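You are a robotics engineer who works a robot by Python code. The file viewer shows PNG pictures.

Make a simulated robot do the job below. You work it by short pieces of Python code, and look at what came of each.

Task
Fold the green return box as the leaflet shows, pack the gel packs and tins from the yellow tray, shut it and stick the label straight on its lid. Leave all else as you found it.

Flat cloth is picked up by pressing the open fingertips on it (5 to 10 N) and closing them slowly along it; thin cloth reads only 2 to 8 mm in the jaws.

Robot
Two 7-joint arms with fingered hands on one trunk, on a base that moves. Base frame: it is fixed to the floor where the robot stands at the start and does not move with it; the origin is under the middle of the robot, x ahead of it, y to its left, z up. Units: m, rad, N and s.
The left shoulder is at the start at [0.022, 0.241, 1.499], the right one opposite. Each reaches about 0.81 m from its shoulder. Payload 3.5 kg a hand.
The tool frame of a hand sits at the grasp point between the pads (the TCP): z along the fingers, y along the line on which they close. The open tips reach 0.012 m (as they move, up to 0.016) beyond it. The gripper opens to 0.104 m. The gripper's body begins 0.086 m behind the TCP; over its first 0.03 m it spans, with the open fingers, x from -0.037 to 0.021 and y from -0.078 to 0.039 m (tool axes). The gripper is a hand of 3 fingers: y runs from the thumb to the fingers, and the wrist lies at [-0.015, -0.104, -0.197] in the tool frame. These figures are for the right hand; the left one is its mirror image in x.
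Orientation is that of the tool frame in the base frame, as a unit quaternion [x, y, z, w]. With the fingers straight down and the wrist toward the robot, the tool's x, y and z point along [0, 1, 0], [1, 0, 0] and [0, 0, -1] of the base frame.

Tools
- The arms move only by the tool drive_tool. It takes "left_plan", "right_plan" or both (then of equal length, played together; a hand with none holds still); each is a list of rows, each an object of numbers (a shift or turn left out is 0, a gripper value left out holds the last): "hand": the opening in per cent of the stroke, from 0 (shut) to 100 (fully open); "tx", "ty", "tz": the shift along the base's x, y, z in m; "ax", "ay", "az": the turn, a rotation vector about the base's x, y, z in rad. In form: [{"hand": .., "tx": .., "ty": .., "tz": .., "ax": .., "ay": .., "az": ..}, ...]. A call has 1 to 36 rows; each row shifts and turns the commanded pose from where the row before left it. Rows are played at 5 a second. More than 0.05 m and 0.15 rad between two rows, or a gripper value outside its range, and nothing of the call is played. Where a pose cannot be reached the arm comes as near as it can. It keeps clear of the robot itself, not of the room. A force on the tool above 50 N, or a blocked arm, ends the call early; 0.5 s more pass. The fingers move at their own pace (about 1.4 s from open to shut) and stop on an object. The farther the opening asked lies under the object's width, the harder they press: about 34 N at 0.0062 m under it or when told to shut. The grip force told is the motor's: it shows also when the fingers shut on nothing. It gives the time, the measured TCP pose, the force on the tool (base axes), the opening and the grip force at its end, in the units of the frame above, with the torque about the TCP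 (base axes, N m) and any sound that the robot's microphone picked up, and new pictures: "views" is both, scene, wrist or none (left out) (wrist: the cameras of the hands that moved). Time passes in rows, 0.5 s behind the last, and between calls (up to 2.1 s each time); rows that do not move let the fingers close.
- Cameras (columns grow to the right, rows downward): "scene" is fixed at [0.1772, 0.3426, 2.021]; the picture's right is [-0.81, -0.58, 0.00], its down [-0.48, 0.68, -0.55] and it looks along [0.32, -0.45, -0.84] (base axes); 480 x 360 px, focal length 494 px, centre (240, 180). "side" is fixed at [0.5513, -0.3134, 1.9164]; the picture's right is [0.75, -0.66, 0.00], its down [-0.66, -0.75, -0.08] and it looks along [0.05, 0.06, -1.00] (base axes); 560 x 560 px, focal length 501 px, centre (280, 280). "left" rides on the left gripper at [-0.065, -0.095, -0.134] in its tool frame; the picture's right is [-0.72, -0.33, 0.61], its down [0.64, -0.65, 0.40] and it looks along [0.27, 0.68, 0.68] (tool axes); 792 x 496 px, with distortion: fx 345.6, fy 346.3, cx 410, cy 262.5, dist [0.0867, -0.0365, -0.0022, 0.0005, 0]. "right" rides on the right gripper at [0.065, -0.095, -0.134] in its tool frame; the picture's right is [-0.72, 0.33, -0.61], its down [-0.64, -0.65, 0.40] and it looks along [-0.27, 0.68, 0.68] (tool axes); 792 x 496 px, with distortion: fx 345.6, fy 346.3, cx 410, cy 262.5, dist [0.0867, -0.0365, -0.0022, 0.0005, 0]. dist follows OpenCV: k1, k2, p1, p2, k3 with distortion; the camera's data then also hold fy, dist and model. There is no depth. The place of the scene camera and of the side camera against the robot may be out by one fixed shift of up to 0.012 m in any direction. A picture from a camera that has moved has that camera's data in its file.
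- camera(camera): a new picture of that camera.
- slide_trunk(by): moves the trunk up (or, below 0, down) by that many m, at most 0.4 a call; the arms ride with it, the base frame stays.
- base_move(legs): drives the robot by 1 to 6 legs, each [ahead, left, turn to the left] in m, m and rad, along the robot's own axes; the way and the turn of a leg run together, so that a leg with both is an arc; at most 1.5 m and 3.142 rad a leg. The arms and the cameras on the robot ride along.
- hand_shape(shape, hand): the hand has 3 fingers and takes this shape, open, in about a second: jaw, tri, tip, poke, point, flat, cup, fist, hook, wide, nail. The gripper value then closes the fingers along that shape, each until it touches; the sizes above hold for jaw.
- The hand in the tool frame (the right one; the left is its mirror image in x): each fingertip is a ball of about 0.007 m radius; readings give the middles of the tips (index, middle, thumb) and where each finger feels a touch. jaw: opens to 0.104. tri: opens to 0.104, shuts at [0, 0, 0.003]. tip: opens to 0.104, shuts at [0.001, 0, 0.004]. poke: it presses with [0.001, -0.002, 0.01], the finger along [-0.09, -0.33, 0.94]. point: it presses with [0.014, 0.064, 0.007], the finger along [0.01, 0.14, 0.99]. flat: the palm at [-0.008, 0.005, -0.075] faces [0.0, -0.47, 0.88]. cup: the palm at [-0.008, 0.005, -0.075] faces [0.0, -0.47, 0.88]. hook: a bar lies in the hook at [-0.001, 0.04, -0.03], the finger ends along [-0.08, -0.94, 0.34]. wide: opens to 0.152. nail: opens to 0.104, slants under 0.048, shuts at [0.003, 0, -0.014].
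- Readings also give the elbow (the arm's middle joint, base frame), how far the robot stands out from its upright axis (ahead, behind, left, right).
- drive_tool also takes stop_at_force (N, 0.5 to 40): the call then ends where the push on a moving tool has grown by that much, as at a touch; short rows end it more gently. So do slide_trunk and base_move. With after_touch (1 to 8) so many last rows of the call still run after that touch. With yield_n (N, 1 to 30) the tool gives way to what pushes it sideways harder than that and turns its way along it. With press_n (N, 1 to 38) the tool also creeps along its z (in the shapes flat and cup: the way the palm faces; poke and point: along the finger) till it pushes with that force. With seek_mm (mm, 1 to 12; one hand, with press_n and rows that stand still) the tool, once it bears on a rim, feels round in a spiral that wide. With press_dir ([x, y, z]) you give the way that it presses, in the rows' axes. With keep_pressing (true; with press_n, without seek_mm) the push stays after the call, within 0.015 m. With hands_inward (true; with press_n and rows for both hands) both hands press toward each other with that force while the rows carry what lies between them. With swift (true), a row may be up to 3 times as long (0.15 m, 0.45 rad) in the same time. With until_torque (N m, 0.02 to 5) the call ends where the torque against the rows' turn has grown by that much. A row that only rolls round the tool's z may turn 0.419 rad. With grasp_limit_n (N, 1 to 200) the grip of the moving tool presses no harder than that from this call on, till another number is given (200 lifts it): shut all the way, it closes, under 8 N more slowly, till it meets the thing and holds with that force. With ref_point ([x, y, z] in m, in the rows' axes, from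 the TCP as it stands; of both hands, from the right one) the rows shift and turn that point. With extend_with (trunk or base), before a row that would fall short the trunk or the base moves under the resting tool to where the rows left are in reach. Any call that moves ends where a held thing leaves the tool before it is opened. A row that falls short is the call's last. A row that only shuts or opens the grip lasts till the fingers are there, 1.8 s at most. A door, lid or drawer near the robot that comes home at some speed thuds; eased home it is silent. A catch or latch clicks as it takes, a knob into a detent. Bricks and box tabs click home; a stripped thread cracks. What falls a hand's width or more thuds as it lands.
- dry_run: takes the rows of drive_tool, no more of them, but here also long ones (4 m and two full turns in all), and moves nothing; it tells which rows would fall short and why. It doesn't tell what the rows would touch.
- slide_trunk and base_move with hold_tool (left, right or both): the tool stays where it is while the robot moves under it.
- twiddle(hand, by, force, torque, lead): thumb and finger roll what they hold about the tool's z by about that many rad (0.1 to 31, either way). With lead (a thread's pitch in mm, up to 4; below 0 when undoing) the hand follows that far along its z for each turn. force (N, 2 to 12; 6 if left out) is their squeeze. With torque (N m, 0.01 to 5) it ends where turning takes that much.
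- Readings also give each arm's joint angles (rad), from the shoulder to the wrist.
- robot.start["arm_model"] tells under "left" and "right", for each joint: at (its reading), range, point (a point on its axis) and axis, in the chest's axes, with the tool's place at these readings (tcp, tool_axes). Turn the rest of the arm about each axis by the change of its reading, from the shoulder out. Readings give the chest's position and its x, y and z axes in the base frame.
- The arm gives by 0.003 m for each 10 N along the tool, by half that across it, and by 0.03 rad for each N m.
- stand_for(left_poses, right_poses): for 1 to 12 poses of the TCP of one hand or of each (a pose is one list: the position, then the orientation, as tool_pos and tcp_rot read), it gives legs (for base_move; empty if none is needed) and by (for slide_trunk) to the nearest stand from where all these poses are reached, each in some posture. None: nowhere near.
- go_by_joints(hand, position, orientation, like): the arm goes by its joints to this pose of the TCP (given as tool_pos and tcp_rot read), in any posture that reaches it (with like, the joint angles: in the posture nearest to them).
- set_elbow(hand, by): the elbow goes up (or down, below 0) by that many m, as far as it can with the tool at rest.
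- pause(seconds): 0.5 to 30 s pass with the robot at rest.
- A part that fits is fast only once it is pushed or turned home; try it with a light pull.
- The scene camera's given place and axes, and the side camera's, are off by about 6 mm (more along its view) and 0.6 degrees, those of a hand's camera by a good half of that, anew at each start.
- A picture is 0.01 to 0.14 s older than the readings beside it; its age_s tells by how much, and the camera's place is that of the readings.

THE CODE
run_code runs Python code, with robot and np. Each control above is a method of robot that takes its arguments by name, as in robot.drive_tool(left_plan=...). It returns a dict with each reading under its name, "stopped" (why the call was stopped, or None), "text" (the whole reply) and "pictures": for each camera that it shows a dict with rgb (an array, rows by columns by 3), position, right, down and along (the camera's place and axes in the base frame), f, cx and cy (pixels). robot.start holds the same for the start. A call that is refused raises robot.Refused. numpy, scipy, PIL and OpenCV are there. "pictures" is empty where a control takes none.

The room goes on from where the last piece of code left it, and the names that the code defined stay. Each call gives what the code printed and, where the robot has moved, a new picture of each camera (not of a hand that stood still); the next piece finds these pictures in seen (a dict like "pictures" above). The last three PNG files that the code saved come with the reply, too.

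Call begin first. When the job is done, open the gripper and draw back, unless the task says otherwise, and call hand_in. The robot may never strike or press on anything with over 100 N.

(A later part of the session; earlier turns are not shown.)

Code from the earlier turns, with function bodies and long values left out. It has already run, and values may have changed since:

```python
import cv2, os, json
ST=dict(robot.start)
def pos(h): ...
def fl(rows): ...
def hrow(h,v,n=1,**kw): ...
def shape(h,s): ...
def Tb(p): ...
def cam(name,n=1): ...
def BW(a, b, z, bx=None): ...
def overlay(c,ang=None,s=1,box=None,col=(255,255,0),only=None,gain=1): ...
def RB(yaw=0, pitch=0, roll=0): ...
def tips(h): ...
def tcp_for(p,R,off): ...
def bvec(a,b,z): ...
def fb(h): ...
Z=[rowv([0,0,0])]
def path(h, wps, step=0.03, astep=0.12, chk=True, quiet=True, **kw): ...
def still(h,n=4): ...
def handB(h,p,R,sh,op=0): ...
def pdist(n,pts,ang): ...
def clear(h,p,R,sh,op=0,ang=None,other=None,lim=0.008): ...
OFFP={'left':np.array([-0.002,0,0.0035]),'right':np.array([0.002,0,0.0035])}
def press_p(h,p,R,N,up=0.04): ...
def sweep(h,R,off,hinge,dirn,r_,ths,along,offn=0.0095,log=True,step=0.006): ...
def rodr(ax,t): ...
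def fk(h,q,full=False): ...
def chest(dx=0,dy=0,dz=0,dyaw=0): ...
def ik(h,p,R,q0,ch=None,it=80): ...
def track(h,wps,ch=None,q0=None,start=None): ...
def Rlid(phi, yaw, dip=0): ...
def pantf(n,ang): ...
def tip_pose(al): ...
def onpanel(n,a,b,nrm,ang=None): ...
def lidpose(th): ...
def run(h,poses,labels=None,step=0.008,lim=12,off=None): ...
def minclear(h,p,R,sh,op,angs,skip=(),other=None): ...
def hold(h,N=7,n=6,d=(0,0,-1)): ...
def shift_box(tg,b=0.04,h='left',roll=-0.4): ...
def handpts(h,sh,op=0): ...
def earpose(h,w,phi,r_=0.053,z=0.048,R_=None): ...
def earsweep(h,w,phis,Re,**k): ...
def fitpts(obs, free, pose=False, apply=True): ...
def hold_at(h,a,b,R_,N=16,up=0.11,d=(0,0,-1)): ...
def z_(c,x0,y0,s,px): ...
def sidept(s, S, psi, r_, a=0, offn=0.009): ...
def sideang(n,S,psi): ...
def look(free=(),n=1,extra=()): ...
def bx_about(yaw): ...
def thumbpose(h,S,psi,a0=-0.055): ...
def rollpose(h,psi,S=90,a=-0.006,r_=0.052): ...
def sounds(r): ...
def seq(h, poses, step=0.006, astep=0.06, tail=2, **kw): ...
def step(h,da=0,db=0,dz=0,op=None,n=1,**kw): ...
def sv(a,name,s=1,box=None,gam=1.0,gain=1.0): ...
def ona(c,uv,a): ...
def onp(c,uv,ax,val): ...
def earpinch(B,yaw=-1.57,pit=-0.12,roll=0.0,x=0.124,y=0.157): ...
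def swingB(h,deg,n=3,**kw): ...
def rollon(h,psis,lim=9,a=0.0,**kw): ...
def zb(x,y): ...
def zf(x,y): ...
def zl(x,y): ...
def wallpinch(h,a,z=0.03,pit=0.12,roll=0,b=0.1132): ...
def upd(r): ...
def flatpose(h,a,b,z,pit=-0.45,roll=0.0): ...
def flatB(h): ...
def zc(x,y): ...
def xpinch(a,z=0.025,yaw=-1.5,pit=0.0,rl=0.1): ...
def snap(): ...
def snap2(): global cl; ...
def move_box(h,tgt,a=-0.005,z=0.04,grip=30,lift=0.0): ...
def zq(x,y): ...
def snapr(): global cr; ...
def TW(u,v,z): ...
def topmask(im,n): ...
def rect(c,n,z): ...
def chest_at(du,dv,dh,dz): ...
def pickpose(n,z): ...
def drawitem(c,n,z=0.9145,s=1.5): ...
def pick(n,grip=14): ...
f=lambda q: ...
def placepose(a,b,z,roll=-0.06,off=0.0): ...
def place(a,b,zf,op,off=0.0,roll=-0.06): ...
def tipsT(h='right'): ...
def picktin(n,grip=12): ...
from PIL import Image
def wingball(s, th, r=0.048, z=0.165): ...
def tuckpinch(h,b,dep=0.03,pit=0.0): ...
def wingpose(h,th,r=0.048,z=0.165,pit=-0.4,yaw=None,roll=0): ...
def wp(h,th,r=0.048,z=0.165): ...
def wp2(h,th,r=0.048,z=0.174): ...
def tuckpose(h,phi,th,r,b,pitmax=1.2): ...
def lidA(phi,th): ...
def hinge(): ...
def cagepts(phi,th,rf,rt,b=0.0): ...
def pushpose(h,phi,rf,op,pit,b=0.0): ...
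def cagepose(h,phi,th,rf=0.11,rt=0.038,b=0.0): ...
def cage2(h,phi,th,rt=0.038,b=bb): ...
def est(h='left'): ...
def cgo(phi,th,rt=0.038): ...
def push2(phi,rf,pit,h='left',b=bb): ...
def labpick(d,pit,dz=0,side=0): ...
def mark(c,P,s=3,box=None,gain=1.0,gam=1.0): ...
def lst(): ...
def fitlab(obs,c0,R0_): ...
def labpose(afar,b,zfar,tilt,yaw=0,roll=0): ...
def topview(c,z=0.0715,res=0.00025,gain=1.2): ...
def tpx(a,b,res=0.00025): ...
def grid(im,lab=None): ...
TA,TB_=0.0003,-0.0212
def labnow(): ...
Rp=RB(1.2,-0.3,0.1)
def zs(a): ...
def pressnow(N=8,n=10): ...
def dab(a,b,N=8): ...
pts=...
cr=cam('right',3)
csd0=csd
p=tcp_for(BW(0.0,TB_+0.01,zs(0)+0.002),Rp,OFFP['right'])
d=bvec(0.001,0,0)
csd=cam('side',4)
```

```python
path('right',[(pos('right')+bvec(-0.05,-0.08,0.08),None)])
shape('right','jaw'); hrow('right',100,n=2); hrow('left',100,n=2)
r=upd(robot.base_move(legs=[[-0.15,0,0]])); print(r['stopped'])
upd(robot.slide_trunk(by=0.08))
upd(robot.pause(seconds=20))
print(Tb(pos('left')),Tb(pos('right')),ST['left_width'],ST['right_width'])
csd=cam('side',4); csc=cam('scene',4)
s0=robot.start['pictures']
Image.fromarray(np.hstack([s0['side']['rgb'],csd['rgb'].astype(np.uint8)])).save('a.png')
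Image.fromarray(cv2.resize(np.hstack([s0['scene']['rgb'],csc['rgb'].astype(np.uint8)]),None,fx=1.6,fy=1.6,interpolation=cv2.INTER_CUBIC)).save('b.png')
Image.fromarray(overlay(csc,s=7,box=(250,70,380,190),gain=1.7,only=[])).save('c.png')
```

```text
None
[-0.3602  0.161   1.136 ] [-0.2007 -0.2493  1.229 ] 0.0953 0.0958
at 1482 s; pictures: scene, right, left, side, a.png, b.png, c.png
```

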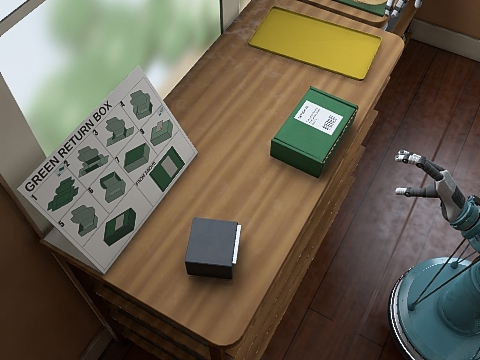

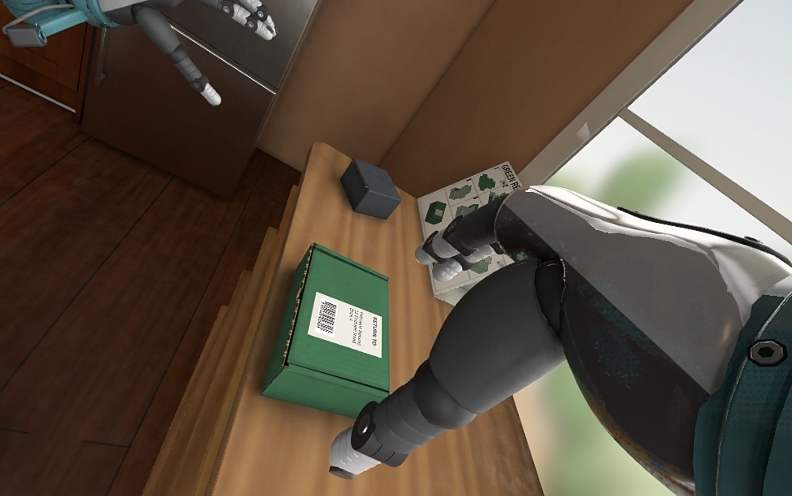

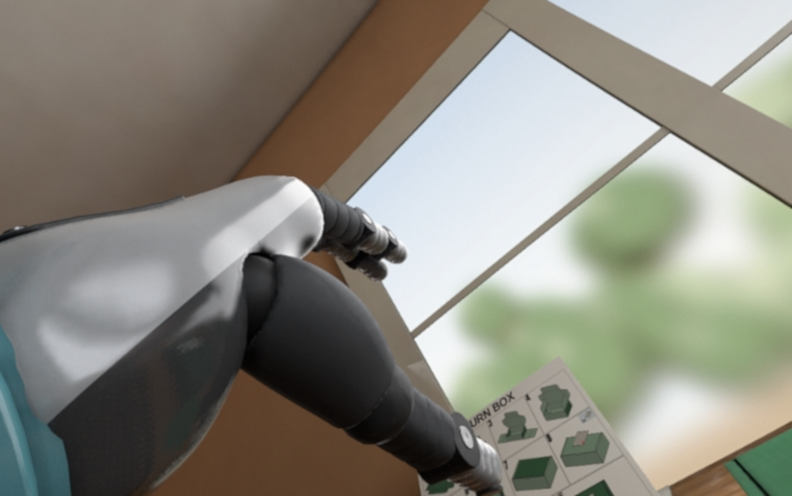

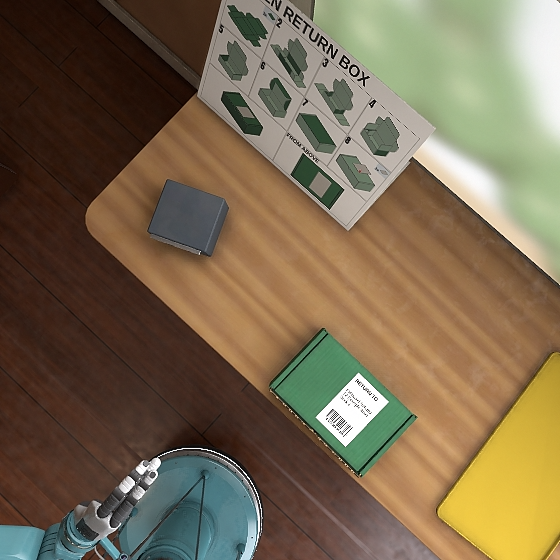

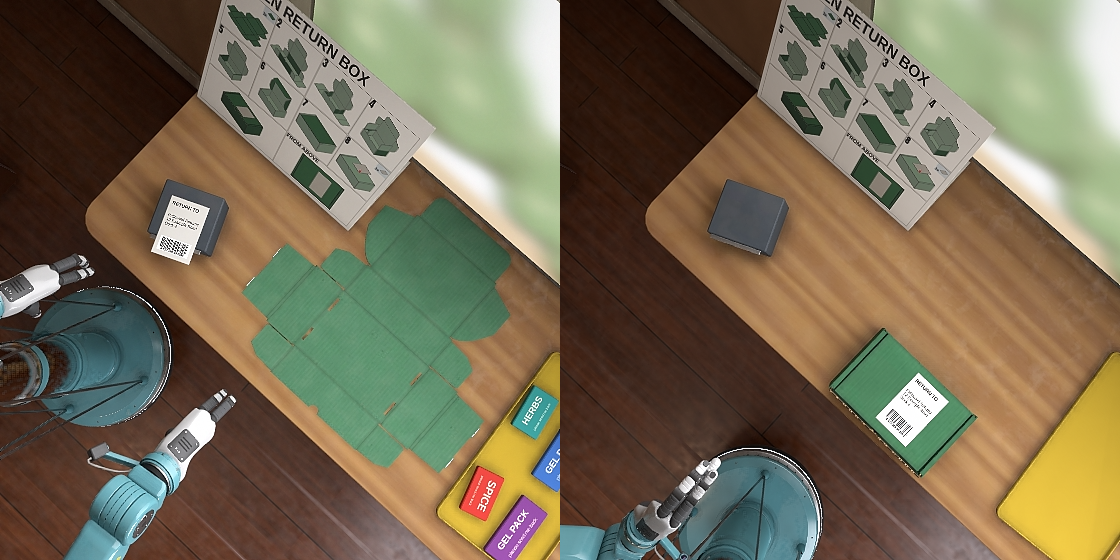

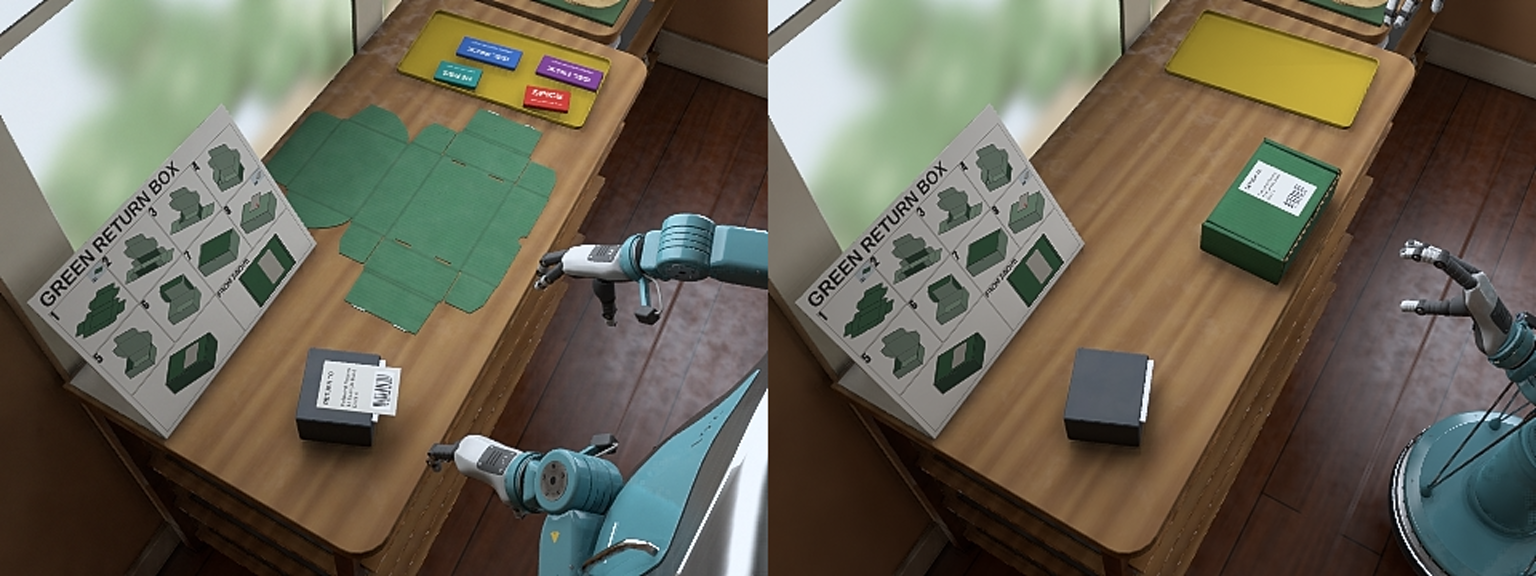

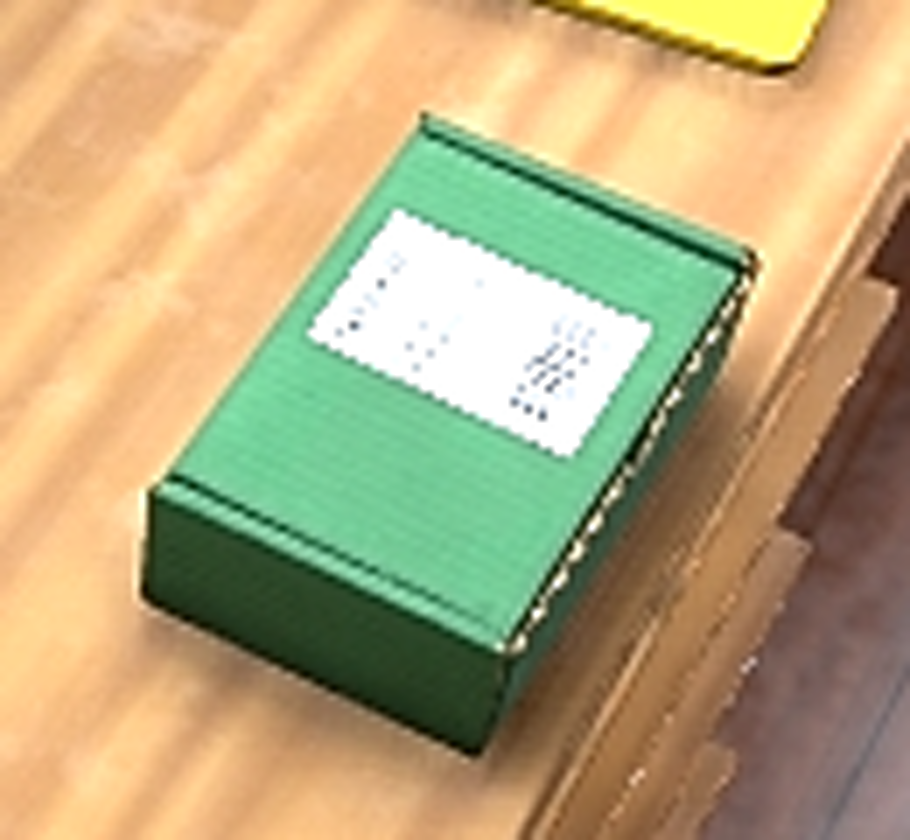

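Request:
hand_in()

```text
Handed in.
```

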